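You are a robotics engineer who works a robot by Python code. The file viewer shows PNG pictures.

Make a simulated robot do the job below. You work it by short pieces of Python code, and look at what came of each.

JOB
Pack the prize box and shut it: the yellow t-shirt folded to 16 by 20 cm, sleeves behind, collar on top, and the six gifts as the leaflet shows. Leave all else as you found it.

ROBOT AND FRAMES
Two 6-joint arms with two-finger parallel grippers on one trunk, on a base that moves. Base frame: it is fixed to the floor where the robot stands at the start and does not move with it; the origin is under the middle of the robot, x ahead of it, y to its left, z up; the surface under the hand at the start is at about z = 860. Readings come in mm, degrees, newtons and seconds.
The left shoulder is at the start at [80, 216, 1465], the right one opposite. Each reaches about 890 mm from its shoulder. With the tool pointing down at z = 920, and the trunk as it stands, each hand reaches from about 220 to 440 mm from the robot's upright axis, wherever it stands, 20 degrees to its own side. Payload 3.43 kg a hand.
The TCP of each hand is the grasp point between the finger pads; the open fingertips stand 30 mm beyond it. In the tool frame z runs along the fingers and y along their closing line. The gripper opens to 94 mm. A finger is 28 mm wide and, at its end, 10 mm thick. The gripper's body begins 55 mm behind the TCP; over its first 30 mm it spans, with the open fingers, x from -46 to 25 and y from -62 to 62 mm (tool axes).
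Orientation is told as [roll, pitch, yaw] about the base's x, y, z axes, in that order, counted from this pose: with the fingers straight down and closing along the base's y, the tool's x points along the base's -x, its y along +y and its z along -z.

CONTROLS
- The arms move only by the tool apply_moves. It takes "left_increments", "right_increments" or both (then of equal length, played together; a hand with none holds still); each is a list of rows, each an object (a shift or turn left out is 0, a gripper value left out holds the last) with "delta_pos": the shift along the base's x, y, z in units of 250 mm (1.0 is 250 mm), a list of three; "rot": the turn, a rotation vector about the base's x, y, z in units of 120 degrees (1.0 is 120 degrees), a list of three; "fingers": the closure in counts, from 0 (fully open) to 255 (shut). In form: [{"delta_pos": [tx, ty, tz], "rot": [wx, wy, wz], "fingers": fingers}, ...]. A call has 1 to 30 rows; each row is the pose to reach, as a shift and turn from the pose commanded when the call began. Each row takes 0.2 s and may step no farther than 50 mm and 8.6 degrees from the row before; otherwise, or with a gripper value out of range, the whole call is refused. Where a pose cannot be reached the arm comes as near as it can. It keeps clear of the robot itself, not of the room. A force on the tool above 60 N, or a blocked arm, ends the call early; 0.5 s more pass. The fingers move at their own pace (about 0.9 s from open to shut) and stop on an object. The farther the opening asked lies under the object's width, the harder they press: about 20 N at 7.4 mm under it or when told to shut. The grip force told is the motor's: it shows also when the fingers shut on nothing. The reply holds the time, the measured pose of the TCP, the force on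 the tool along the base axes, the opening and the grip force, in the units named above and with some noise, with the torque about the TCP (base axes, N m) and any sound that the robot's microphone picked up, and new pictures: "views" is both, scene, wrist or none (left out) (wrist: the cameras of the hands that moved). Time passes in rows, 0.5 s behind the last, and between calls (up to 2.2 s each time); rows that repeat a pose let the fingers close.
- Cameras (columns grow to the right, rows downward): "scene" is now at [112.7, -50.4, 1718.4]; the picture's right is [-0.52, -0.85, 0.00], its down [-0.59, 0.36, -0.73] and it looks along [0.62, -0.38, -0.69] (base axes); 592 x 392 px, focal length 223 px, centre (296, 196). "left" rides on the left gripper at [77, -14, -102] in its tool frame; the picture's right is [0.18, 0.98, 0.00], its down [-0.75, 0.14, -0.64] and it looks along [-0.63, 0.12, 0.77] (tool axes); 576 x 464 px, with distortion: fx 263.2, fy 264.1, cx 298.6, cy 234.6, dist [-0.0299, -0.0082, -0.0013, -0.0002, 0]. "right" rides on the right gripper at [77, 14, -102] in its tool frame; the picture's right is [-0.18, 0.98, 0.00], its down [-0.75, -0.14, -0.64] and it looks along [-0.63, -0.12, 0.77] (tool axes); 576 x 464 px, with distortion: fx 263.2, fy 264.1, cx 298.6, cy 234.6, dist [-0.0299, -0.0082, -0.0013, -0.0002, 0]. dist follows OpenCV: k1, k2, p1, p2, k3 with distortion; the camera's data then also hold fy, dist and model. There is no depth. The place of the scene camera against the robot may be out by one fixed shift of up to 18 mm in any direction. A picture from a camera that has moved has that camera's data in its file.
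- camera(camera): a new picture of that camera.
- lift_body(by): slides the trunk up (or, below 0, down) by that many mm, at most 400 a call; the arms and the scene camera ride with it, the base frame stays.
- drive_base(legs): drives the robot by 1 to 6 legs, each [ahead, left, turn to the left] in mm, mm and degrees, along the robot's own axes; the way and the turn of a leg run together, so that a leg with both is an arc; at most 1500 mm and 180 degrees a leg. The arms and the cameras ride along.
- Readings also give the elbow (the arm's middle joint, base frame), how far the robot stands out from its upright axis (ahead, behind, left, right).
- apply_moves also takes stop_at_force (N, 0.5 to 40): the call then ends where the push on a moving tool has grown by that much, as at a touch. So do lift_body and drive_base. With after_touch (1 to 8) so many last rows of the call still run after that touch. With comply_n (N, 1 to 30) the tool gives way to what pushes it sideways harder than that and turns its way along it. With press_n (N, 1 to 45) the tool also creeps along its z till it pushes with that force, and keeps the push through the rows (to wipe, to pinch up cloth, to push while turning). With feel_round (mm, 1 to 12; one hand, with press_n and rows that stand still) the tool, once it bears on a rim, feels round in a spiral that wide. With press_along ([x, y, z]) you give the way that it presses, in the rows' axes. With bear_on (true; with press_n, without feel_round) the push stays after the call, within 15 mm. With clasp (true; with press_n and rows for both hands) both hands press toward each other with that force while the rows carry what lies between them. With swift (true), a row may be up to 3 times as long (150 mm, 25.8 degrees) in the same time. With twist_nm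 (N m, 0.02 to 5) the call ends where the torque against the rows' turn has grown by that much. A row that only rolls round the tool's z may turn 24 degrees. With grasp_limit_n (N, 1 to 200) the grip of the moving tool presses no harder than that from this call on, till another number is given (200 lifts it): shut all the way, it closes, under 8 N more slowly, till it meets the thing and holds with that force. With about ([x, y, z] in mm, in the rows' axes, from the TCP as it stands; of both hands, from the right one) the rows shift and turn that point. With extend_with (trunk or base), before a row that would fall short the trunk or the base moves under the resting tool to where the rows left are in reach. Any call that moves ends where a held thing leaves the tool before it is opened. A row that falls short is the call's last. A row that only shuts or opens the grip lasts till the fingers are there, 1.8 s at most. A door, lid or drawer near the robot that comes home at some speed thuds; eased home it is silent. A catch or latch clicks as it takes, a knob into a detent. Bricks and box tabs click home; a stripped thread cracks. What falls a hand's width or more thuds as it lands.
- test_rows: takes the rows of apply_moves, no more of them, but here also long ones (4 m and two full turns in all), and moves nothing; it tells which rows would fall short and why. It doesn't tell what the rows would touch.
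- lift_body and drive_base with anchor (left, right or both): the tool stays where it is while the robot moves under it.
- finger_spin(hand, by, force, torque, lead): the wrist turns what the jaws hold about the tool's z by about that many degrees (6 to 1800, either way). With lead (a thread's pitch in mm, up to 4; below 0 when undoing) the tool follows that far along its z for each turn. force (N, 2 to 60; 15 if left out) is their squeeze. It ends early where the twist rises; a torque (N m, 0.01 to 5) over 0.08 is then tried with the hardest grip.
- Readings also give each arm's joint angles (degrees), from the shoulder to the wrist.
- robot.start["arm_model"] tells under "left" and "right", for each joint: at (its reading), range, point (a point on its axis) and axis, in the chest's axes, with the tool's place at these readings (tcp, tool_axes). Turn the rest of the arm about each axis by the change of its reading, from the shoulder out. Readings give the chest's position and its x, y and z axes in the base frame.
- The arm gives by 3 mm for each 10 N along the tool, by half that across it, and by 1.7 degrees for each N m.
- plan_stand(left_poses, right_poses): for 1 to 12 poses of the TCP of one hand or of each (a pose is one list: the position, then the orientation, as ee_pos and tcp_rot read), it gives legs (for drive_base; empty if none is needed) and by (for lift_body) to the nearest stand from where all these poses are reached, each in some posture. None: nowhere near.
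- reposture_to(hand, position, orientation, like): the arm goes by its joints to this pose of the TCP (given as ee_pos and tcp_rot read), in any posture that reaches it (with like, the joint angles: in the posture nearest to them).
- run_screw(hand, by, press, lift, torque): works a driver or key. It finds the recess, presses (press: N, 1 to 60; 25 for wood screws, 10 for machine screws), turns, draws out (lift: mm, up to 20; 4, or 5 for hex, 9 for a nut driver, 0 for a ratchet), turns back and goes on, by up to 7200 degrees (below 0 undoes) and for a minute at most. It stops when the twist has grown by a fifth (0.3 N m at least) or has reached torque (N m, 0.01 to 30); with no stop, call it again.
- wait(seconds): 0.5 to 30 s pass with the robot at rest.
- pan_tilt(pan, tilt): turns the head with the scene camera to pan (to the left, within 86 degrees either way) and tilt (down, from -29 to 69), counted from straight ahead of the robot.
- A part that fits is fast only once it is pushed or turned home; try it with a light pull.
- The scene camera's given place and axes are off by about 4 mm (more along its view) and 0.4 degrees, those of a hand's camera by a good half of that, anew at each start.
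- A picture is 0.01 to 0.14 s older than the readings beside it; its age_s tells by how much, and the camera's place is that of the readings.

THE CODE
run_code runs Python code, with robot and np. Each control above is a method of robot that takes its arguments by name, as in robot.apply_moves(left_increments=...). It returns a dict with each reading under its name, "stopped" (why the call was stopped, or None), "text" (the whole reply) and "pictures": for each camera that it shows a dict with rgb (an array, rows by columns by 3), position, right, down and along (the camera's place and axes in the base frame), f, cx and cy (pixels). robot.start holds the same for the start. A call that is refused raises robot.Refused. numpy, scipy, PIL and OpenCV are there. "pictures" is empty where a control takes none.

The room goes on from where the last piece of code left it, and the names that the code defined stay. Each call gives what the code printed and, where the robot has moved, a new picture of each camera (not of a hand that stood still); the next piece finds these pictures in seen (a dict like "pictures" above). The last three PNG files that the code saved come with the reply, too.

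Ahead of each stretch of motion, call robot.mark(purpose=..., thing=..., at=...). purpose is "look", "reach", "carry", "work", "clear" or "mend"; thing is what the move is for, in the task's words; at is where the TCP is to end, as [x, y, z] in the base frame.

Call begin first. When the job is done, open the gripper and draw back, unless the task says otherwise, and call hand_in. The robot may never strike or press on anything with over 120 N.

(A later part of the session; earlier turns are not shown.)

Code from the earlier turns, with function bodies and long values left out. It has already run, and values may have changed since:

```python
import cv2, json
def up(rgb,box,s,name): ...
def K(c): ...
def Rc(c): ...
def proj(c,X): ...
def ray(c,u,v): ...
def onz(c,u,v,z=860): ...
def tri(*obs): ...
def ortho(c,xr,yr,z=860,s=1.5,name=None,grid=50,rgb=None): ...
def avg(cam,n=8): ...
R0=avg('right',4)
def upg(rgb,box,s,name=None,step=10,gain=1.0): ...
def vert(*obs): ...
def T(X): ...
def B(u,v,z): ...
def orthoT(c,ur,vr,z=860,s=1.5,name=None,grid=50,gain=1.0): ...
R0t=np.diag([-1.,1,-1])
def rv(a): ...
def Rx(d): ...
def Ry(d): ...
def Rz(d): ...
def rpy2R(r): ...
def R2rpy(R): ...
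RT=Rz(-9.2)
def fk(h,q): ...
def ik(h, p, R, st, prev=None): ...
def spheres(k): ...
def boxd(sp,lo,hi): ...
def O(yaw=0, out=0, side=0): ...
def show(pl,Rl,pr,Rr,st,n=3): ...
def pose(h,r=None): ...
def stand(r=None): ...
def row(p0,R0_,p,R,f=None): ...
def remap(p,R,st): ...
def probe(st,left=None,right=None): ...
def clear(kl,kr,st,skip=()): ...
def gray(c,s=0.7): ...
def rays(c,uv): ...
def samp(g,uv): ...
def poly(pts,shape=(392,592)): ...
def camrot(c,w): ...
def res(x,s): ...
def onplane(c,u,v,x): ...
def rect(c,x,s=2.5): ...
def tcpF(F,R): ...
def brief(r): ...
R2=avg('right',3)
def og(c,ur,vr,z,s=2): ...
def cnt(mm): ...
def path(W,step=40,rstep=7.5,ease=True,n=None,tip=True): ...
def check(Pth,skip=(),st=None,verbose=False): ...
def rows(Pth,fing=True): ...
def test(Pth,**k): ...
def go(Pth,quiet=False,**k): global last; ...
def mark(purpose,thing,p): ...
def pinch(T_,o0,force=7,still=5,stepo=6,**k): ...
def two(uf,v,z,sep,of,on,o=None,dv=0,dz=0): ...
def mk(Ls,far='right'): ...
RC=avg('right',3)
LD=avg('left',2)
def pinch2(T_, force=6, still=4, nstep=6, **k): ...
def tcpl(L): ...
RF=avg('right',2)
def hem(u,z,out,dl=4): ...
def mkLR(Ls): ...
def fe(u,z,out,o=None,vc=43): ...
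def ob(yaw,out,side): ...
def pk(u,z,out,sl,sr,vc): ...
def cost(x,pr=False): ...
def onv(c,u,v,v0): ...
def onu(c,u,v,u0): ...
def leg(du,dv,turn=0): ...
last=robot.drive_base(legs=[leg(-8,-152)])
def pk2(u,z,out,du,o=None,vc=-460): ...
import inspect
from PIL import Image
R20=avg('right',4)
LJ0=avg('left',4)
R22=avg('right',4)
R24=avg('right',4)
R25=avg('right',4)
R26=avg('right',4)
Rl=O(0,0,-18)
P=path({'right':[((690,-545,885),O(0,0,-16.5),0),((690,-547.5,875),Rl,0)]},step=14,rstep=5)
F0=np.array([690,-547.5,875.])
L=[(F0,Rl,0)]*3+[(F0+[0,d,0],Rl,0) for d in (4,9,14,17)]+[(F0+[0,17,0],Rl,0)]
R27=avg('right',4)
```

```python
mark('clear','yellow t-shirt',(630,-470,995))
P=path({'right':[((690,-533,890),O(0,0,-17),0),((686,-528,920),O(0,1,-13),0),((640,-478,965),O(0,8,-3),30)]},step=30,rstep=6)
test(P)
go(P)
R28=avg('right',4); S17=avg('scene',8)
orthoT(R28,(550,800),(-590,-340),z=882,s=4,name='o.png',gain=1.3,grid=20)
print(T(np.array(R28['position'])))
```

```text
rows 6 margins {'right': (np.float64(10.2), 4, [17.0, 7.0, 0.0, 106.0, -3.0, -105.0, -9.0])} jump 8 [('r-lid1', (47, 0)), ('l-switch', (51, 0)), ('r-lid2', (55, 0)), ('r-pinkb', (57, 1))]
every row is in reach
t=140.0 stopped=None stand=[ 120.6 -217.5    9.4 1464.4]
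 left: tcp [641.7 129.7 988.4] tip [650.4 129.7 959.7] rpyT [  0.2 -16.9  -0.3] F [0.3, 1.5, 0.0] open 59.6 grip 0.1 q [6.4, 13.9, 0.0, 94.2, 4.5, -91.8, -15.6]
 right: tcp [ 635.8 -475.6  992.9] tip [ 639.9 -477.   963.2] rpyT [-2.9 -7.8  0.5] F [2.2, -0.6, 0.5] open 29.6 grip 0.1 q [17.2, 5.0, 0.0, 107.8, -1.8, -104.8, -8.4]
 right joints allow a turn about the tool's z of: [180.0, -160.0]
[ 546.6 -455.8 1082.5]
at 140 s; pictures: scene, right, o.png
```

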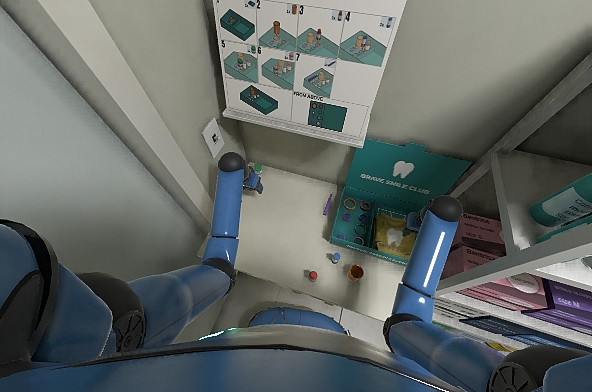

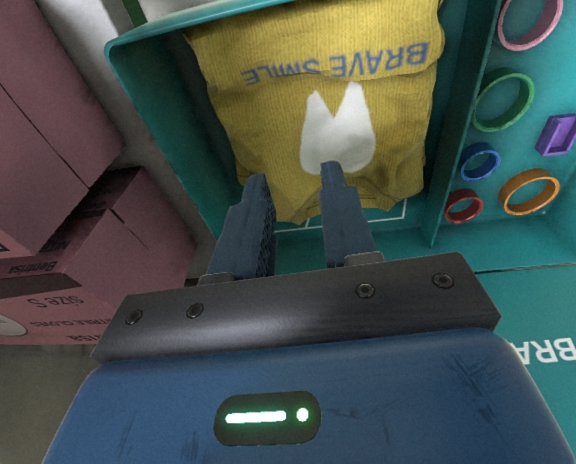

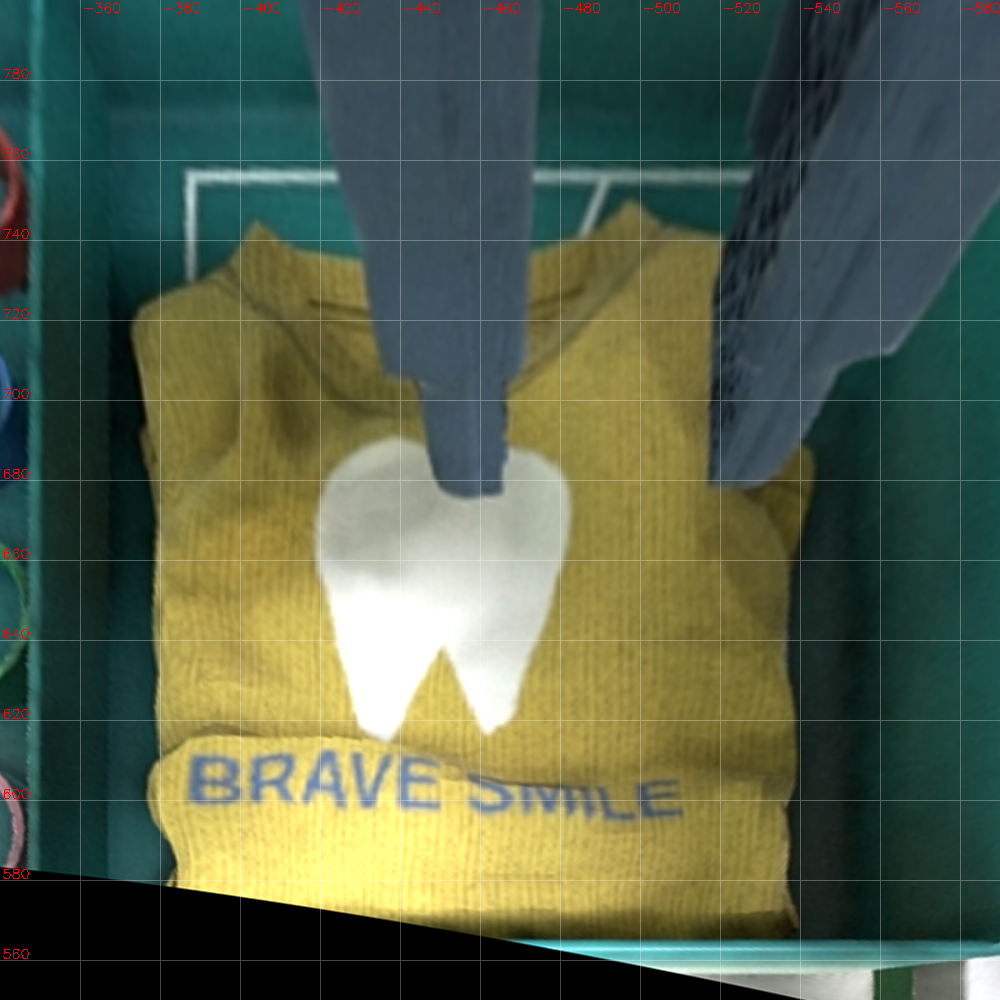

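```python
S18=avg('scene',16)
upg(S18['rgb'],(215,0,410,145),6,name='o.png',step=20)
upg(S18['rgb'],(295,185,385,290),10,name='o2.png',step=10,gain=1.2)
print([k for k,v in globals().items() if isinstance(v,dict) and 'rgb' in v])
for k,v in list(globals().items()):
    if isinstance(v,dict) and 'rgb' in v: print(k,v['rgb'].shape,T(np.array(v['position'])),(RT.T@np.array(v['along'])).round(2))
```

```text
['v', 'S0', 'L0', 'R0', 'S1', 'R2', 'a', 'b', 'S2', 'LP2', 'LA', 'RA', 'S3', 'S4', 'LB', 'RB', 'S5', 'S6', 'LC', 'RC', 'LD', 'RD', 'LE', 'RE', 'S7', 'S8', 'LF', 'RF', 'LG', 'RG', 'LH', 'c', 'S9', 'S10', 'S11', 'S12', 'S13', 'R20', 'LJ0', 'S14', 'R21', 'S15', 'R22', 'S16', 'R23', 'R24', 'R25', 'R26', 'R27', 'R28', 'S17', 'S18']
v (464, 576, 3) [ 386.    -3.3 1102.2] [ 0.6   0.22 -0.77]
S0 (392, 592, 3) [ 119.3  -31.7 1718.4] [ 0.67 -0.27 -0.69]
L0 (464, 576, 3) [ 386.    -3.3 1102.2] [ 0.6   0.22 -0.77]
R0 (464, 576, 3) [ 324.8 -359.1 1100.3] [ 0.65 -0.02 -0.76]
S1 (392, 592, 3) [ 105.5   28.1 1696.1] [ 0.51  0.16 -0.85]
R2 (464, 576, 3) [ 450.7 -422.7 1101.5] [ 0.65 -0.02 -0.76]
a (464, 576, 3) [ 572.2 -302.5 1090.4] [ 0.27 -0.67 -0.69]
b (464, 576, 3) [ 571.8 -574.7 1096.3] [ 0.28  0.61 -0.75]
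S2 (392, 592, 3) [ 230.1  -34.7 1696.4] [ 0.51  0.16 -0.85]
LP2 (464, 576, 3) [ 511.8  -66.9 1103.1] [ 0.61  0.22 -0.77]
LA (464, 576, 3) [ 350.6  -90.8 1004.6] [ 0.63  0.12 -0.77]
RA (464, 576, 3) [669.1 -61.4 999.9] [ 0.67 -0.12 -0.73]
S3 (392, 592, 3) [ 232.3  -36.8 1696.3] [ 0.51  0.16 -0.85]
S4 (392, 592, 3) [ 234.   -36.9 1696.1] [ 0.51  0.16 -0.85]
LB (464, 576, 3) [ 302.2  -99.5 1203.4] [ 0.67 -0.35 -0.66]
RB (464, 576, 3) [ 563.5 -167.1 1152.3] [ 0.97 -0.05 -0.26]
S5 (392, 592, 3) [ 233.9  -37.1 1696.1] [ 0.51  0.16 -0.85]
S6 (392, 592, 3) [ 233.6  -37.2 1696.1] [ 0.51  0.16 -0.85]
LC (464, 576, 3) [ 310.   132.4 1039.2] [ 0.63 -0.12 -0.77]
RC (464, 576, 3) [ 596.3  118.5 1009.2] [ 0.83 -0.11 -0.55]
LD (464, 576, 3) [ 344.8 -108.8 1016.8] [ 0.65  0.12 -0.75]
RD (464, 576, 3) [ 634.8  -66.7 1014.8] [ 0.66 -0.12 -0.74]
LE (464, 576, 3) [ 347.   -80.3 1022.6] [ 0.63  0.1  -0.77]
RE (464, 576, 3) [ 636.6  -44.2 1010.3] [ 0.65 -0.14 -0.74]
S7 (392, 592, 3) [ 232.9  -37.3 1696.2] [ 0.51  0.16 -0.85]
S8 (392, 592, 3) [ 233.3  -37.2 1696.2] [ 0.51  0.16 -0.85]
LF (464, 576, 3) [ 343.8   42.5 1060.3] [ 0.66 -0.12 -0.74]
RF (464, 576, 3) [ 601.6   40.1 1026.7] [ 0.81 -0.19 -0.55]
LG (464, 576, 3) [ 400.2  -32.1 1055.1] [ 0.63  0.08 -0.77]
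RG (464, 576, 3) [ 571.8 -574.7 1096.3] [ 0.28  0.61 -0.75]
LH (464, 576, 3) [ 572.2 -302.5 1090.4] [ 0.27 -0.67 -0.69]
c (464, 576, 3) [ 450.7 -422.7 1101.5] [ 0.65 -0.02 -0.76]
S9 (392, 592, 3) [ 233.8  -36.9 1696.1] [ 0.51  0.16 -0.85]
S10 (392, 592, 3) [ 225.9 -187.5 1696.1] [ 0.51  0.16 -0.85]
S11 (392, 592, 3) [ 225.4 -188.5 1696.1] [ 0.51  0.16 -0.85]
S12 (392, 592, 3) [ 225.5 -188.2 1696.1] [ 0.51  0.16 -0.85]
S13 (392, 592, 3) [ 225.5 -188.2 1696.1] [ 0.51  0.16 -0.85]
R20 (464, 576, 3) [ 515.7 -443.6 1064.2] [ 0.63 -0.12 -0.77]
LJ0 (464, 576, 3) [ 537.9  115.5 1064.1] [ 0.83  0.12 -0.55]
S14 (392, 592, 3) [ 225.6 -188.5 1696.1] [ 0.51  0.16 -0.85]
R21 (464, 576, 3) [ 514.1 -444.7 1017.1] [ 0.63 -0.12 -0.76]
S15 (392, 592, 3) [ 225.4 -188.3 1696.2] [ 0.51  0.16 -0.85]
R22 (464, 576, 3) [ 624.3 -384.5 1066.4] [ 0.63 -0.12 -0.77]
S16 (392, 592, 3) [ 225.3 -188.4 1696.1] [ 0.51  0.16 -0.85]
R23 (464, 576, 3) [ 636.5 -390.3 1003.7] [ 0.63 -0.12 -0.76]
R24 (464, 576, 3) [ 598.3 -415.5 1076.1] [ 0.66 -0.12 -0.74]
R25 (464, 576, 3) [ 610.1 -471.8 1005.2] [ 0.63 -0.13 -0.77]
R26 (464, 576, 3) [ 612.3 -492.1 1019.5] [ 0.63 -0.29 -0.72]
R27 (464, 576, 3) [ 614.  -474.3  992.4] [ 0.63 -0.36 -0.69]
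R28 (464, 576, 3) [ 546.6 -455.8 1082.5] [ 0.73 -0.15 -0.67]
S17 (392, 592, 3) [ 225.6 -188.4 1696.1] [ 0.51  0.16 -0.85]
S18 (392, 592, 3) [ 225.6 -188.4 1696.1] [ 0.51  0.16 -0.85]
at 140 s; pictures: o.png, o2.png
```

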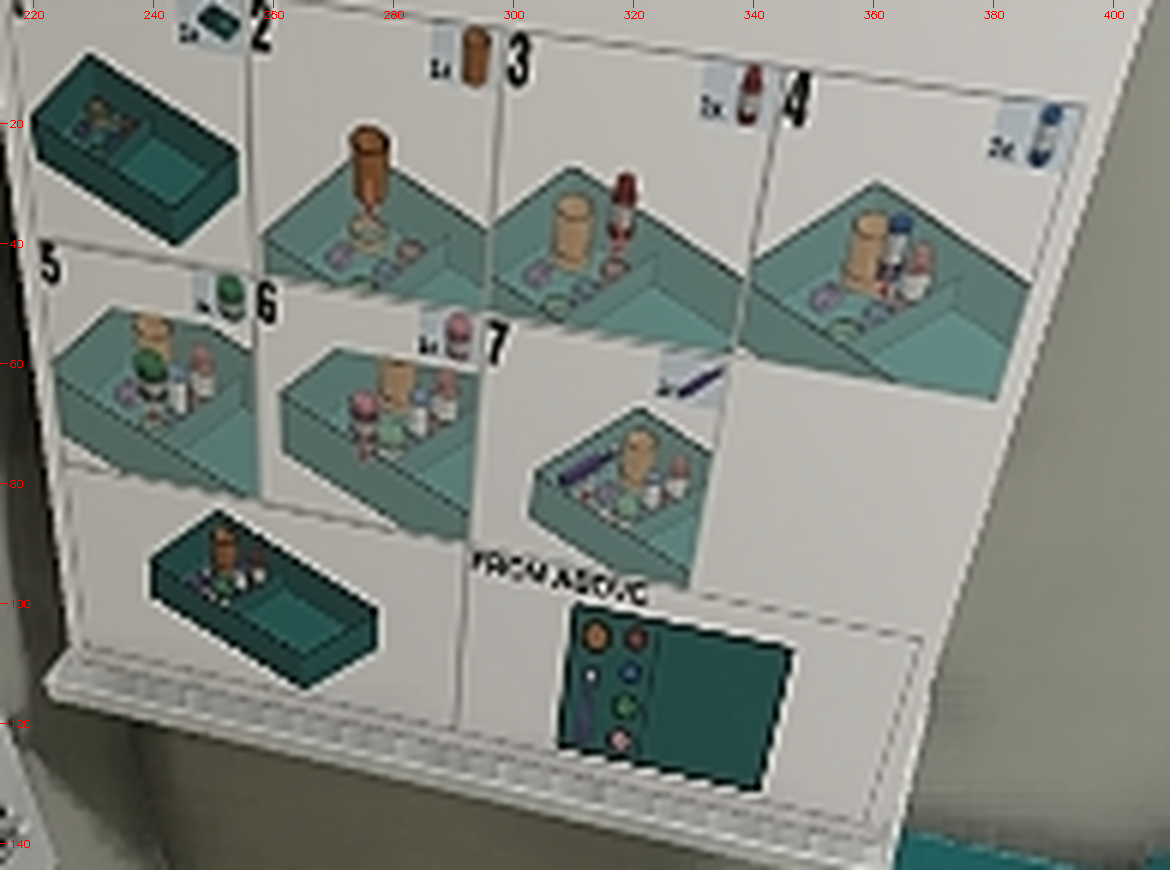

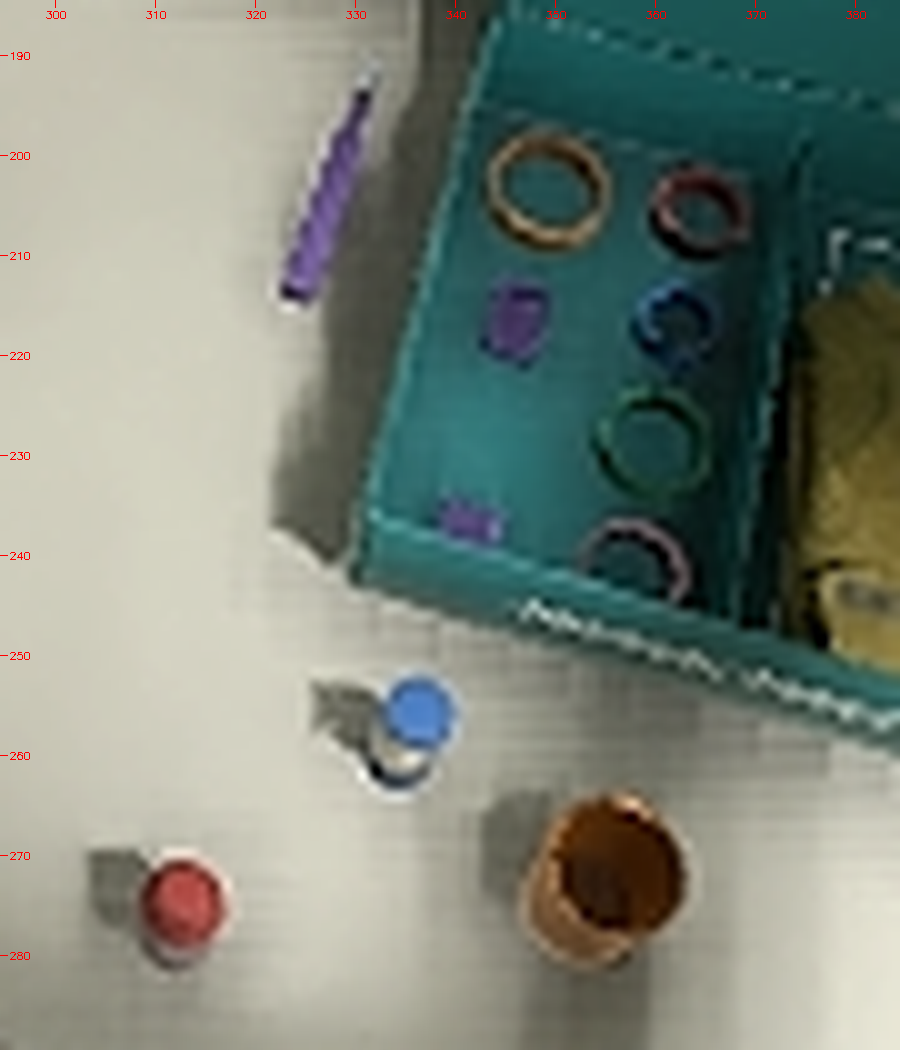

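```python
from scipy.optimize import least_squares
def raysT(c,px,py):
    pts=np.stack([px,py],-1).reshape(-1,1,2).astype(np.float64)
    Km=np.array([[c['f'],0,c['cx']],[0,c.get('fy',c['f']),c['cy']],[0,0,1]])
    n=cv2.undistortPoints(pts,Km,np.array(c.get('dist',[0,0,0,0,0]),float)).reshape(-1,2)
    d=np.c_[n,np.ones(len(n))]@Rc(c); d=d@RT
    return RT.T@np.array(c['position'],float),d/np.linalg.norm(d,axis=1,keepdims=True)
def projT(c,X): return proj(c,np.asarray(X,float)@RT.T)
def ringm(o,d,cu,cv,z0,z1,Ro,Ri):
    A=o[:2]+d[:,:2]*((z1-o[2])/d[:,2:3])-[cu,cv]; Bq=o[:2]+d[:,:2]*((z0-o[2])/d[:,2:3])-[cu,cv]
    e=Bq-A; t=np.clip(-(A*e).sum(1)/(e*e).sum(1),0,1); dmin=np.linalg.norm(A+t[:,None]*e,axis=1)
    dmax=np.maximum(np.linalg.norm(A,axis=1),np.linalg.norm(Bq,axis=1))
    return np.minimum(Ro-dmin,dmax-Ri)
def feat(rgb,name):
    f=rgb.astype(float)+4; r,g,b_=f[...,0],f[...,1],f[...,2]; s=r+g+b_
    return {'orange':(r-b_)/s,'red':(r-g)/s,'pink':(r-g)/s,'blue':(b_-g)/s,'green':(g-b_)/s,'purple':(r+b_-2*g)/s}[name]
RG0={'orange':(758,-258,26),'red':(765,-321,19),'blue':(709,-321,17),'green':(653,-321,23),'pink':(595,-321,22)}
tiles=[]
def ringdata(c,name):
    cu,cv,r=RG0[name]; th=np.linspace(0,6.28,40)
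    pts=np.concatenate([projT(c,np.c_[cu+(r+6)*np.cos(th),cv+(r+6)*np.sin(th),np.full(40,z)]) for z in (863,882)])
    if pts.min()<0 or pts[:,0].max()>575 or pts[:,1].max()>463: return None
    m=np.zeros(c['rgb'].shape[:2],np.uint8); cv2.fillConvexPoly(m,cv2.convexHull(pts.astype(np.int32)),1)
    py,px=np.nonzero(m); f=feat(c['rgb'],name)[py,px]; lo,hi=np.percentile(f,[25,85])
    al=np.clip(((f-lo)/(hi-lo)-0.25)/0.4,0,1); o,d=raysT(c,px,py); return o,d,al
def fitring(name,views,zt=None):
    Ds=[x for x in (ringdata(c,name) for c in views) if x is not None]
    if not Ds: return None
    cu,cv,r=RG0[name]
    def res(x,w): return np.concatenate([1/(1+np.exp(-ringm(o,d,x[0],x[1],ZF,zt or x[2],x[3],x[4])/w))-al for o,d,al in Ds])
    x=np.array([cu,cv,878,r-1,r-4.])
    for w in (1.5,0.35): s=least_squares(res,x,args=(w,)); x=s.x
    return x.round(1),len(Ds),round(float(np.sqrt(np.mean(s.fun**2))),2)
ZF=863.5
for n in RG0:
    print(n)
    for vn in ('R20','R21','R22','R24','R28','a'): print('  ',vn,fitring(n,[globals()[vn]]))
    print('  all right',fitring(n,[R20,R22,R24,R28]))
```

```text
orange
   R20 (array([ 750.9, -260. ,  878.6,   24.6,   22.5]), 1, 0.09)
   R21 None
   R22 (array([ 752.3, -259.7,  878.1,   24.9,   22.1]), 1, 0.1)
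   R24 (array([ 752.1, -260. ,  878.5,   24.8,   22.3]), 1, 0.08)
   R28 (array([ 751.1, -260.6,  878.3,   24.7,   22.3]), 1, 0.08)
   a None
  all right (array([ 752.1, -259.7,  877.7,   25. ,   22. ]), 4, 0.11)
red
   R20 (array([ 761.5, -324.6,  867.2,   23.2,    9.4]), 1, 0.45)
   R21 (array([ 752.9, -326.4,  881.6,   20.4,   16.6]), 1, 0.47)
   R22 (array([ 762. , -322.4,  877.4,   18.5,   15.3]), 1, 0.2)
   R24 (array([ 762.4, -322.4,  876.8,   18.6,   14.9]), 1, 0.22)
   R28 (array([ 760. , -323.7,  878.3,   18. ,   15.9]), 1, 0.18)
   a (array([ 765.4, -321.1,  877.8,   19.1,   16. ]), 1, 0.12)
  all right (array([ 762.4, -322.3,  875.7,   19. ,   14.7]), 4, 0.31)
blue
   R20 (array([ 702.6, -322.9,  881. ,   13.9,   15. ]), 1, 0.15)
   R21 (array([ 698.7, -321. ,  883.2,   10.1,   16.3]), 1, 0.16)
   R22 (array([ 706.7, -322.9,  878.1,   16.8,   13.3]), 1, 0.09)
   R24 (array([ 706.7, -323. ,  877.8,   16.6,   13.3]), 1, 0.12)
   R28 (array([ 705.5, -323.5,  877.9,   16.1,   13.5]), 1, 0.16)
   a (array([ 709.4, -320.2,  878. ,   16.8,   13.8]), 1, 0.14)
  all right (array([ 706.8, -322.6,  876.3,   16.9,   12.9]), 4, 0.17)
green
   R20 (array([ 650.2, -323.2,  877.2,   22.3,   18.9]), 1, 0.28)
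   R21 (array([ 649.2, -324.6,  878.7,   21.9,   20.3]), 1, 0.33)
   R22 None
   R24 (array([ 651.3, -322.6,  877.2,   22.1,   18.6]), 1, 0.16)
   R28 (array([ 650.3, -323.3,  877.6,   21.9,   19. ]), 1, 0.23)
   a None
  all right (array([ 651.1, -322.5,  875.8,   22.5,   18.5]), 3, 0.23)
pink
   R20 (array([ 593.8, -323.3,  881.1,   17.4,   17.7]), 1, 0.3)
   R21 None
   R22 None
   R24 None
   R28 None
   a None
  all right (array([ 593.8, -323.3,  881.1,   17.4,   17.7]), 1, 0.3)
at 140 s; pictures: none, as the robot has not moved
```

```python
GF={'cup':(466,-326),'red':(410,-188),'blue':(497,-250),'green':(798,185),'pink':(705,183),'brush':(740,-167)}
names=[k for k,v in list(globals().items()) if isinstance(v,dict) and 'rgb' in v and v['rgb'].shape[0]==464 and k not in ('v','c','a','b')]
tl=[]
for g,(u_,v_) in GF.items():
    L=[]
    for k in names:
        cc=globals()[k]; q=projT(cc,[u_,v_,890])
        if 15<q[0]<560 and 15<q[1]<260: L.append((k,q.round(),round(np.linalg.norm(T(np.array(cc['position']))-[u_,v_,890]))))
    print(g,L)
Image.fromarray(np.hstack([R0['rgb'],R2['rgb']])).save('o.png')
```

```text
cup [('R0', array([337., 205.]), 255), ('R2', array([446.,  43.]), 233), ('LB', array([286., 139.]), 420)]
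red [('R0', array([508., 146.]), 284), ('LA', array([ 61., 139.]), 162), ('LB', array([383., 139.]), 343), ('LD', array([117., 140.]), 163), ('LE', array([ 79., 128.]), 182), ('LF', array([78., 65.]), 294)]
blue [('R0', array([409., 229.]), 293), ('R2', array([532.,  94.]), 277), ('LB', array([322., 179.]), 399), ('LD', array([ 58., 247.]), 243), ('LE', array([ 32., 235.]), 262), ('LF', array([ 60., 147.]), 372)]
green [('RC', array([407., 232.]), 244), ('RF', array([530., 227.]), 280), ('LJ0', array([325., 238.]), 321)]
pink [('RC', array([431., 144.]), 174), ('LJ0', array([349., 184.]), 251)]
brush [('LP2', array([140., 235.]), 328), ('RA', array([128., 218.]), 168), ('RB', array([218.,  23.]), 316), ('RD', array([180., 244.]), 192), ('RE', array([150., 249.]), 201), ('RF', array([108., 199.]), 284)]
at 140 s; pictures: o.png
```

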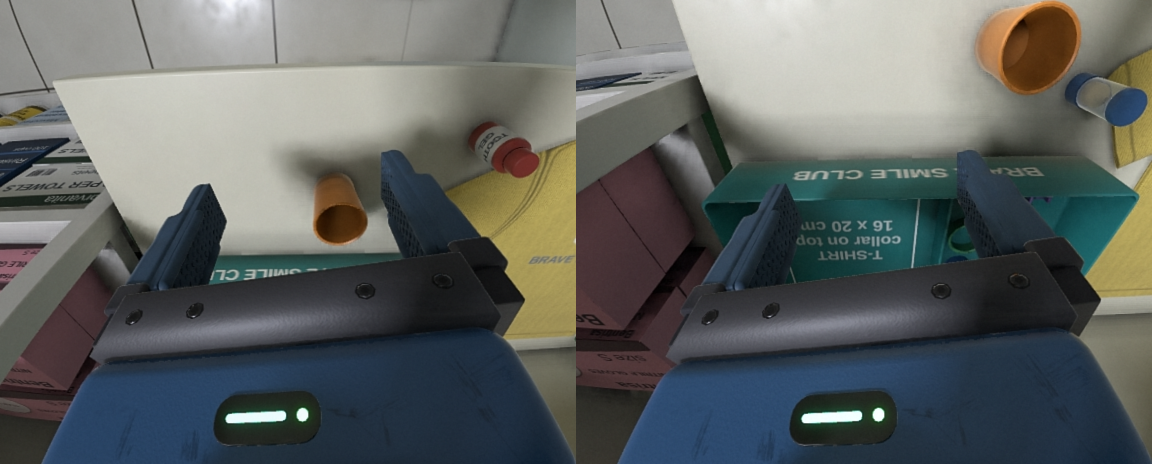

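```python
TH=np.linspace(0,2*np.pi,49)
def circ(C,ax,r):
    ax=np.asarray(ax,float); e1=np.cross(ax,[1,0,0.]); e1/=np.linalg.norm(e1); e2=np.cross(ax,e1)
    return np.asarray(C,float)+r*(np.cos(TH)[:,None]*e1+np.sin(TH)[:,None]*e2)
def over(c,curves,s=6,pad=14,gain=1.0,box=None,size=None):
    Q=[projT(c,X) for X in curves]; A=np.concatenate(Q)
    if box is None:
        m=(A.min(0)+A.max(0))/2; hw=size or (A.max(0)-A.min(0)).max()/2+pad; box=(int(m[0]-hw),int(m[1]-hw),int(m[0]-hw)+int(2*hw),int(m[1]-hw)+int(2*hw))
    x0,y0,x1,y1=box
    im=np.array(Image.fromarray(np.clip(c['rgb']*float(gain),0,255).astype(np.uint8)).crop(box).resize(((x1-x0)*s,(y1-y0)*s),Image.LANCZOS))
    for q in Q:
        for p in (q-[x0,y0]+0.5)*s: cv2.circle(im,(int(round(p[0])),int(round(p[1]))),1,(0,255,255),-1)
    for x in range((x0//10+1)*10,x1,10):
        k=int((x-x0+0.5)*s); cv2.line(im,(k,0),(k,7),(255,0,0),1); cv2.putText(im,str(x),(k-10,18),0,0.35,(255,0,0),1)
    for y in range((y0//10+1)*10,y1,10):
        k=int((y-y0+0.5)*s); cv2.line(im,(0,k),(7,k),(255,0,0),1); cv2.putText(im,str(y),(9,k+4),0,0.35,(255,0,0),1)
    return im
def rev(base,prof,ax=(0,0,1)): return [circ(np.asarray(base,float)+np.asarray(ax,float)*z,ax,r) for z,r in prof]
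def tile(L,name,cols=3):
    H=max(i.shape[0] for i in L); W=max(i.shape[1] for i in L); rows_=(len(L)+cols-1)//cols
    A=np.zeros((rows_*H,min(cols,len(L))*W,3),np.uint8)
    for k,i in enumerate(L): A[k//cols*H:k//cols*H+i.shape[0],k%cols*W:k%cols*W+i.shape[1]]=i
    Image.fromarray(A).save(name)
def revm(o,d,base,prof,ax=(0,0,1.)):
    # signed margin (mm, >0 inside) of the silhouette of a solid of revolution
    ax=np.asarray(ax,float); out=np.full(len(d),-99.)
    for (z0,r0),(z1,r1) in zip(prof[:-1],prof[1:]):
        for t in np.linspace(0,1,max(2,int(abs(z1-z0)/1.0))):
            C=np.asarray(base,float)+ax*(z0+t*(z1-z0)); X=o+d*(((C-o)@ax)/(d@ax))[:,None]
            out=np.maximum(out,r0+t*(r1-r0)-np.linalg.norm(X-C,axis=1))
    return out
ZT=861.7
def edgepts(c,box,fn,thr,s=4):
    x0,y0,x1,y1=box; f=fn(c['rgb'][y0:y1,x0:x1].astype(float)); f=cv2.resize(f,None,fx=s,fy=s,interpolation=cv2.INTER_CUBIC)
    cs,_=cv2.findContours((f>thr).astype(np.uint8),cv2.RETR_EXTERNAL,cv2.CHAIN_APPROX_NONE); k=max(cs,key=cv2.contourArea)[:,0,:][::4]
    return (k+0.5)/s-0.5+[x0,y0]
fo=lambda f:(f[...,0]-f[...,2])/(f.sum(-1)+12)
Ec=[(R0,edgepts(R0,(300,160,380,252),fo,0.2)),(R2,edgepts(R2,(390,0,512,102),fo,0.2))]
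Dc=[raysT(c_,e[:,0],e[:,1]) for c_,e in Ec]
s=least_squares(lambda x:np.concatenate([revm(o,d,(x[0],x[1],ZT),[(0,x[3]),(x[2],x[4])]) for o,d in Dc]),[466,-326,66,19,22],loss='soft_l1',f_scale=0.4)
print('cup',s.x.round(1),np.std(s.fun).round(2)); x=s.x
cupm=rev((x[0],x[1],ZT),[(0,x[3]),(x[2],x[4])])
redm=rev((410,-188,ZT),[(0,13.5),(44,13.5),(44,9),(60,9)]); blum=rev((497,-250,ZT),[(0,11.5),(62,11.5)])
tile([over(R0,cupm,4,size=55),over(R2,cupm,4,size=55),over(S18,cupm,16,size=14),over(R0,redm,4,size=55),over(LD,redm,4,size=55),over(S18,redm,16,size=14),over(R2,blum,4,size=55),over(LD,blum,4,size=55),over(S18,blum,16,size=14)],'o.png')
```

```text
cup [ 467.6 -327.1   55.8   17.2   23.4] 0.69
at 140 s; pictures: o.png
```

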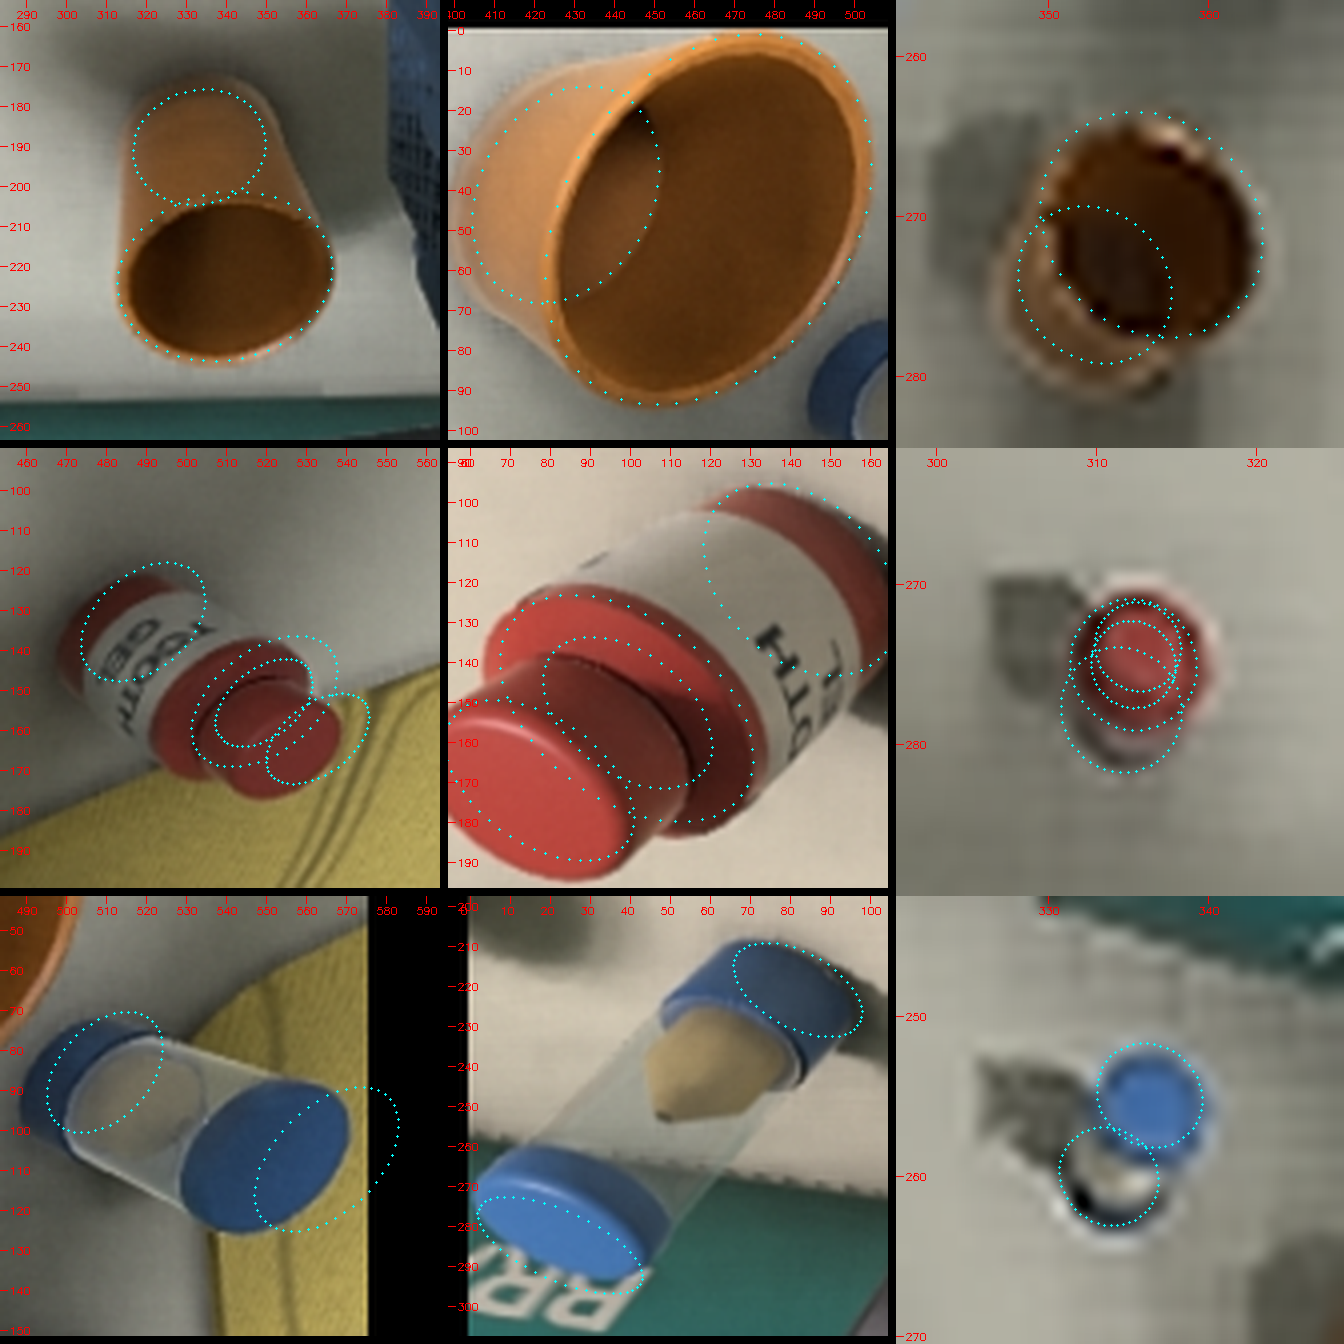

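```python
def hullpts(c,box,fn,thr,s=4,amin=25):
    x0,y0,x1,y1=box; f=fn(cv2.GaussianBlur(c['rgb'][y0:y1,x0:x1].astype(float),(0,0),0.5)); f=cv2.resize(f,None,fx=s,fy=s,interpolation=cv2.INTER_CUBIC)
    cs,_=cv2.findContours((f>thr).astype(np.uint8),cv2.RETR_EXTERNAL,cv2.CHAIN_APPROX_NONE); k=np.concatenate([q for q in cs if cv2.contourArea(q)>amin*s*s])
    k=cv2.convexHull(k)[:,0,:]; e=(k+0.5)/s-0.5+[x0,y0]
    return e[(e[:,0]>x0+1)&(e[:,0]<x1-2)&(e[:,1]>y0+1)&(e[:,1]<y1-2)]
fr=lambda f:(f[...,0]-f[...,1])/(f.sum(-1)+12)
fb=lambda f:(f[...,2]-f[...,0])/(f.sum(-1)+12)-1.5*np.maximum(0,f[...,1]-f[...,2]+8)/(f.sum(-1)+12)
fg=lambda f:(f[...,1]-f[...,0])/(f.sum(-1)+12)
def fitrev(E,x0,prof,w=0.15):
    D=[raysT(c_,e[:,0],e[:,1]) for c_,e in E]; n=len(E); m=len(x0)
    def res(x): return np.concatenate([revm(o,d,(x[0]+x[m+2*i],x[1]+x[m+2*i+1],ZT),prof(x)) for i,(o,d) in enumerate(D)]+[w*x[m:]])
    s=least_squares(res,list(x0)+[0]*(2*n),loss='soft_l1',f_scale=0.3,diff_step=1e-4,x_scale=1.0)
    print(s.x[:m].round(1),s.x[m:].round(1),np.std(s.fun).round(2)); x=s.x
    return x,[rev((x[0]+x[m+2*i],x[1]+x[m+2*i+1],ZT),prof(x)) for i in range(n)]
TL=[]
E=[(R0,hullpts(R0,(460,110,550,185),fr,0.15)),(LD,hullpts(LD,(40,85,185,205),fr,0.15))]
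x,M=fitrev(E,[410,-190,58,14,10,45],lambda x:[(0,x[3]),(x[5],x[3]),(x[5],x[4]),(x[2],x[4])]); TL+=[over(e[0],m,3,size=70) for e,m in zip(E,M)]
E=[(R2,hullpts(R2,(485,68,576,132),fb,0.12)),(LD,hullpts(LD,(0,202,105,297),fb,0.12))]
x,M=fitrev(E,[497,-252,54,12],lambda x:[(0,x[3]),(x[2],x[3])]); TL+=[over(e[0],m,3,size=70) for e,m in zip(E,M)]
E=[(R0,hullpts(R0,(300,160,380,252),fo,0.12)),(R2,hullpts(R2,(390,0,512,102),fo,0.1))]
x,M=fitrev(E,[467,-327,56,20,23],lambda x:[(0,x[3]),(x[2],x[4])]); TL+=[over(e[0],m,3,size=70) for e,m in zip(E,M)]
tile(TL,'o.png')
gm=rev((798,185,ZT),[(0,17),(42,17)]); pm=rev((705,183,ZT),[(0,16),(42,16)])
tile([over(c_,m,5,size=42) for m in (gm,pm) for c_ in (LJ0,RC,RF)],'o2.png')
```

```text
[ 412.5 -190.7   61.    13.7    9.4   46. ] [ 0.8 -1.2 -0.9  1.3] 0.64
[ 498.3 -254.9   59.9   11.2] [-0.2 -1.7 -0.   1.6] 0.75
[ 466.9 -328.1   58.9   19.5   23.8] [-0.8  0.6  0.7 -0.7] 0.31
at 140 s; pictures: o.png, o2.png
```

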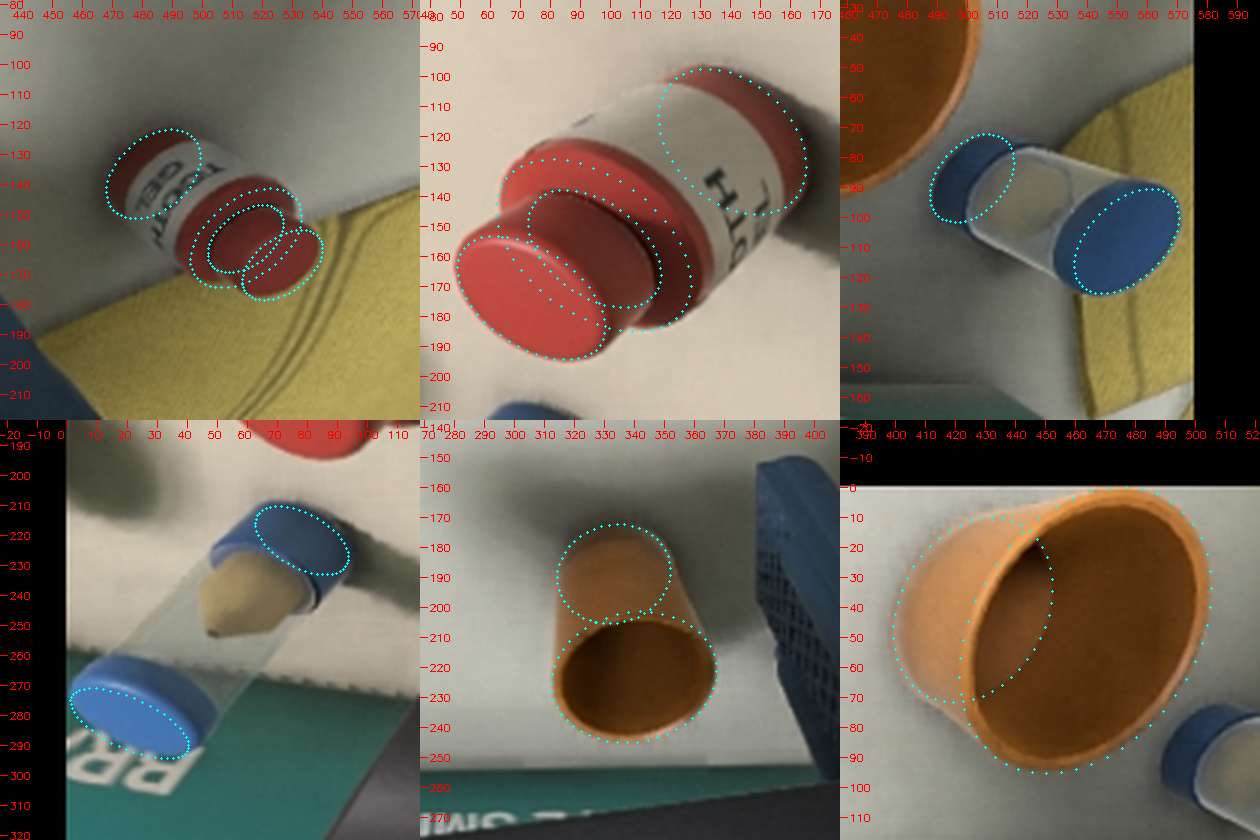

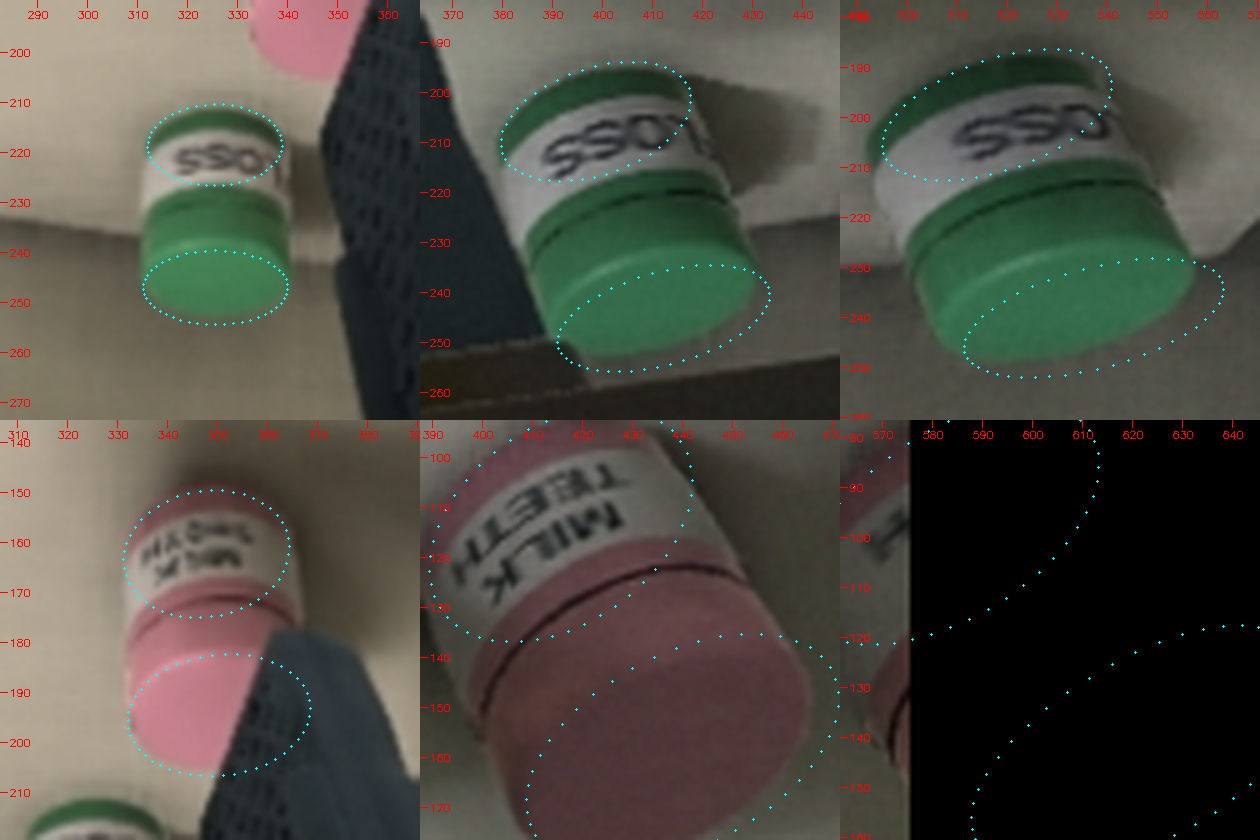

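```python
def Oy(yaw,out): return Rz(yaw)@Ry(-out)@R0t
def tipfor(C,R,along,across=0):
    # C: contact point on the pad, `along` mm behind the tip, `across` mm toward the pad's front edge
    return np.asarray(C,float)+along*R[:,2]+across*R[:,0]
st=stand(); pl,Rl_=pose('left')
def sh(F,R,h='right',st_=None,other=None):
    o=other or pose('left' if h=='right' else 'right'); p=np.asarray(F,float)-30*R[:,2]
    print(np.round(F),end=' ')
    if h=='right': show(o[0],o[1],p,R,st_ or stand())
    else: show(p,R,o[0],o[1],st_ or stand())
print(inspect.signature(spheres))
for yw in (0,20,42):
    R=Oy(yw,28); sh(tipfor((467,-328,ZT+58),R,12,5),R); sh(tipfor((467,-328,ZT+58+90),R,12,5),R)
for t in (22,28,33):
    R=Oy(42,t); sh(tipfor((752,-260,ZF+58),R,12,5),R); sh(tipfor((752,-260,ZF+58+40),R,12,5),R)
print('red')
for yw in (0,25,45):
    R=Oy(yw,22); sh((413,-192,ZT+47),R); sh((413,-192,ZT+47+90),R)
R=Oy(0,22); sh((762,-322,ZF+47),R); sh((762,-322,ZF+87),R)
print('blue')
for yw in (0,25):
    R=Oy(yw,15); sh((498,-256,ZT+42),R); sh((498,-256,ZT+132),R)
R=Oy(0,15); sh((707,-323,ZF+42),R)
```

```text
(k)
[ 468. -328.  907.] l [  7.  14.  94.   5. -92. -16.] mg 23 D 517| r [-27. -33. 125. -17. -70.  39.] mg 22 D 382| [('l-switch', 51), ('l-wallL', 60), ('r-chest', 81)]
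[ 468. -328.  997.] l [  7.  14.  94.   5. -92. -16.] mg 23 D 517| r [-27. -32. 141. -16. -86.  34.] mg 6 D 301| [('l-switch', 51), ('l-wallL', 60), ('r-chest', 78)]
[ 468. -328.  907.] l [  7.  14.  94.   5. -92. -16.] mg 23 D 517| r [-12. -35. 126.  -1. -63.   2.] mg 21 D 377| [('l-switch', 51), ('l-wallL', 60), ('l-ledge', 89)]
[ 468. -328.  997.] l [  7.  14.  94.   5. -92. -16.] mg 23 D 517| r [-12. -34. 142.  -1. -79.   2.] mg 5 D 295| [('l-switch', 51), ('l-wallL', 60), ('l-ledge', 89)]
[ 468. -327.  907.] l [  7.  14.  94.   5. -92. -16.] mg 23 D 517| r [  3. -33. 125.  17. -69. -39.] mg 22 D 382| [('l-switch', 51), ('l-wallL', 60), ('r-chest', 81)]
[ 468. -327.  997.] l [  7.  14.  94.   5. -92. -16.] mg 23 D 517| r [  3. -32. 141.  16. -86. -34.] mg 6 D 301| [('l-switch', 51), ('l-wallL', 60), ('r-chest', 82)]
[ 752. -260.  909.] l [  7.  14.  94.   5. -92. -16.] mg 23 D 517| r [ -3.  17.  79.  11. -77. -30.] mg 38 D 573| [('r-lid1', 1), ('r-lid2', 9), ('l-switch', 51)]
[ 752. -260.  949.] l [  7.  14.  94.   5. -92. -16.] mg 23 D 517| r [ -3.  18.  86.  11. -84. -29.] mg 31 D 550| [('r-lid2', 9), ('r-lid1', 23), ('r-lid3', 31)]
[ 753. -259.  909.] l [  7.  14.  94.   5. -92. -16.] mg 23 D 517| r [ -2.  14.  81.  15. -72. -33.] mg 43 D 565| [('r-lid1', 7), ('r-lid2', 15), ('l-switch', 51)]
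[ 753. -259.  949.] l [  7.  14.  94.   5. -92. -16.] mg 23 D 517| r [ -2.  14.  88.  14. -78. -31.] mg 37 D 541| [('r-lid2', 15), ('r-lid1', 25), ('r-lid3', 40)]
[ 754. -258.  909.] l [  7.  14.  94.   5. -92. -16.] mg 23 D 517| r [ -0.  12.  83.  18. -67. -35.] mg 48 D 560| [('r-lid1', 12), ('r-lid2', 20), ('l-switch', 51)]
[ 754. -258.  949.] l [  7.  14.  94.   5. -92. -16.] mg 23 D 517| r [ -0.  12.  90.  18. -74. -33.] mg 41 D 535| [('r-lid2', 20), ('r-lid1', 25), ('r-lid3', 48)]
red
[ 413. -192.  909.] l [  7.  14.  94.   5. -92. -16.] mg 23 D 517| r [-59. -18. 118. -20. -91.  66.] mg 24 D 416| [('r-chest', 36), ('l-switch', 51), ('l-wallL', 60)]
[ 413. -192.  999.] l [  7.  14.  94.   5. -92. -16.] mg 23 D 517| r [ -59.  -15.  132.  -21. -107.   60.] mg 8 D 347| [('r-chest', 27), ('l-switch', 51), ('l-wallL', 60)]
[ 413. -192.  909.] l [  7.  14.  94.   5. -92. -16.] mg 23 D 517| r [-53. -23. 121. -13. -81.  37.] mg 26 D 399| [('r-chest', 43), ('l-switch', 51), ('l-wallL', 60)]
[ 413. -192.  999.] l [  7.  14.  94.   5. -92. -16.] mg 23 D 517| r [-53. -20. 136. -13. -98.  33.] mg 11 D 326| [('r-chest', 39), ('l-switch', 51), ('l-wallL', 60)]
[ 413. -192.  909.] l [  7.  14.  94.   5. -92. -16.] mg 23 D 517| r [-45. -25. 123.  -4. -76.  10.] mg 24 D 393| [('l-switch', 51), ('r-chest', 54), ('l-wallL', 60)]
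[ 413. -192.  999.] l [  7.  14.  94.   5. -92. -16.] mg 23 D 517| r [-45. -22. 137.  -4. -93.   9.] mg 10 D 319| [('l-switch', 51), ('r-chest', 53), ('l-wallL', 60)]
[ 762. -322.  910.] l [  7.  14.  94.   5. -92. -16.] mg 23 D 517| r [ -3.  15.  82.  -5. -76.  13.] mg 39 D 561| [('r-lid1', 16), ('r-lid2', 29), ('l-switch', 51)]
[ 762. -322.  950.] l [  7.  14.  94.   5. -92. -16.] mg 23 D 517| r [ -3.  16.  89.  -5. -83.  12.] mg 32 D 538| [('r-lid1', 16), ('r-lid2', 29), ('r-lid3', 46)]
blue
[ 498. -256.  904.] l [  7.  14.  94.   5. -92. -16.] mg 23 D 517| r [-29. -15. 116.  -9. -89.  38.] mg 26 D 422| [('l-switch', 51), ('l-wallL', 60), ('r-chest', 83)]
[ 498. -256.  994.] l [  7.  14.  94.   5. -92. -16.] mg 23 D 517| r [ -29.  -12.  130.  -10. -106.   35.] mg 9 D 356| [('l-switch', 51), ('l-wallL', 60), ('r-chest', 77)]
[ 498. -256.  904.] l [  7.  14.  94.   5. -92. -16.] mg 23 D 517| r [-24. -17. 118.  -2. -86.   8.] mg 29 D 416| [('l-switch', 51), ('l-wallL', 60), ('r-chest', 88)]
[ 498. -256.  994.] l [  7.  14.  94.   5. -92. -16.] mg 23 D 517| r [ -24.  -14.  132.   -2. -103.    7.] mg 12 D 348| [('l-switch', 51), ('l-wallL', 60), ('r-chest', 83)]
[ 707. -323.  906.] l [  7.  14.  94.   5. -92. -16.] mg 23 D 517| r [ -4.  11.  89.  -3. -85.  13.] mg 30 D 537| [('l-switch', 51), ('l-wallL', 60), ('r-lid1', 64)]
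at 140 s; pictures: none, as the robot has not moved
```

```python
def gridpts(lo,hi,st_=4):
    ax=[np.linspace(a,b_,max(2,int((b_-a)/st_)+1)) for a,b_ in zip(lo,hi)]
    return np.stack(np.meshgrid(*ax,indexing='ij'),-1).reshape(-1,3)
FP=np.concatenate([gridpts((-14,0,12),(14,10,30),3),gridpts((-14,0,-20),(14,17,12)),gridpts((-14,0,-55),(14,24,-20))])
BP=np.concatenate([gridpts((-46,-62,-85),(25,62,-55),10),gridpts((-50,-62,-160),(50,62,-85),12),gridpts((50,-30,-130),(105,30,-85),12)])
WALL={'front':((557,-567,860),(561,-216,935)),'left':((557,-220.5,860),(797,-216,935)),'back':((792.5,-567,860),(797,-216,935)),'right':((557,-567,860),(797,-563,935)),'div':((557,-361,860),(797,-356,912)),'floor':((300,-600,800),(900,300,862)),'rwall':((840,-900,0),(900,400,2000)),'lwall':((477,255,0),(900,400,2000))}
GIF={'cup':[467,-328,23.3,920],'red':[413,-192,14,904],'redcap':[413,-192,9.7,922],'blue':[498,-256,12,920],'green':[798,185,17,902],'pink':[705,183,16,902]}
RING={'orange':(752,-260,25),'red':(762.4,-322.4,18.6),'blue':(706.7,-323,16.7),'green':(651.2,-322.6,22.2),'pink':(595.6,-323,21.2)}
def fine1(p,R,o,skip=()):
    X=np.concatenate([FP+[0,o/2,0],FP*[1,-1,1]-[0,o/2,0],BP])@R.T+p; out={}
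    for n,(lo,hi) in WALL.items():
        q=np.maximum(np.array(lo)-X,X-np.array(hi)); out[n]=(np.linalg.norm(np.maximum(q,0),axis=1)+np.minimum(q.max(1),0)).min()
    m=(X[:,2]>935)&(X[:,2]<1195)&(X[:,1]<-212)&(X[:,1]>-570)
    if m.any(): out['lid']=(793+(X[m,2]-935)*22/239-X[m,0]).min()
    for n,(u_,v_,r,zt) in list(GIF.items())+[('R'+k,(*v_,878)) for k,v_ in RING.items()]:
        q=np.c_[np.hypot(X[:,0]-u_,X[:,1]-v_)-r,X[:,2]-zt]; out[n]=(np.linalg.norm(np.maximum(q,0),axis=1)+np.minimum(q.max(1),0)).min()
    return {k:v_ for k,v_ in out.items() if k not in skip}
def fine(P,skip=(),n=5):
    for h,L in P.items():
        w={}
        for i,(p,R,o) in enumerate(L):
            for k,d in fine1(p,R,o,skip).items():
                if k not in w or d<w[k][0]: w[k]=(round(float(d),1),i)
        print(' fine',h,sorted(w.items(),key=lambda x:x[1])[:n])
Rcup=Oy(42,30)
for o in (46.6,53): fine({'right':tcpl([(tipfor((752,-260,ZF+58),Rcup,12,5),Rcup,o)])},skip=('cup',))
Fc=tipfor((467,-328,ZT+58),Rcup,12,5); print(Fc)
P=path({'right':[((540,-405,975),Oy(22,21),55),(Fc+[-8,-7,42],Rcup,68)]})
test(P); fine(P)
mark('reach','cup',Fc-30*Rcup[:,2])
go(P)
RC1=avg('right',4)
tile([over(RC1,rev((467,-328,ZT),[(0,20),(58,23.3)]),5,size=90)],'o.png')
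```

```text
fine right [('left', (5.5, 0)), ('lid', (6.7, 0)), ('back', (8.0, 0)), ('Rorange', (23.6, 0)), ('Rred', (26.6, 0))]
 fine right [('left', (3.1, 0)), ('back', (5.8, 0)), ('lid', (6.7, 0)), ('Rorange', (23.9, 0)), ('Rred', (25.8, 0))]
[ 468.24095747 -326.88263688  906.80769515]
rows 8 margins {'right': (np.float64(11.2), 0, [16.0, 1.0, 0.0, 113.0, -0.0, -104.0, -11.0])} jump 7 [('l-switch', (51, 7)), ('l-wallL', (60, 7)), ('r-chest', (62, 5)), ('r-board', (73, 0))]
every row is in reach
 fine right [('cup', (27.4, 7)), ('front', (35.7, 2)), ('blue', (66.5, 7)), ('div', (69.4, 2)), ('right', (75.5, 0))]
t=142.1 stopped=None stand=[ 120.5 -217.5    9.4 1464.4]
 left: tcp [641.7 129.7 988.4] tip [650.4 129.7 959.7] rpyT [  0.2 -16.9  -0.3] F [0.7, 1.3, 0.6] open 59.6 grip 0.1 q [6.4, 13.9, 0.0, 94.2, 4.5, -91.8, -15.6]
 right: tcp [ 448.9 -344.2  975.1] tip [ 460.  -334.2  949.1] rpyT [ -0.3 -29.8  42.3] F [3.0, -0.1, 0.3] open 66.4 grip 0.0 q [7.7, -35.9, 0.0, 133.3, 19.2, -74.5, -41.6]
 right joints allow a turn about the tool's z of: [210.0, -130.0]
at 142 s; pictures: scene, right, o.png
```

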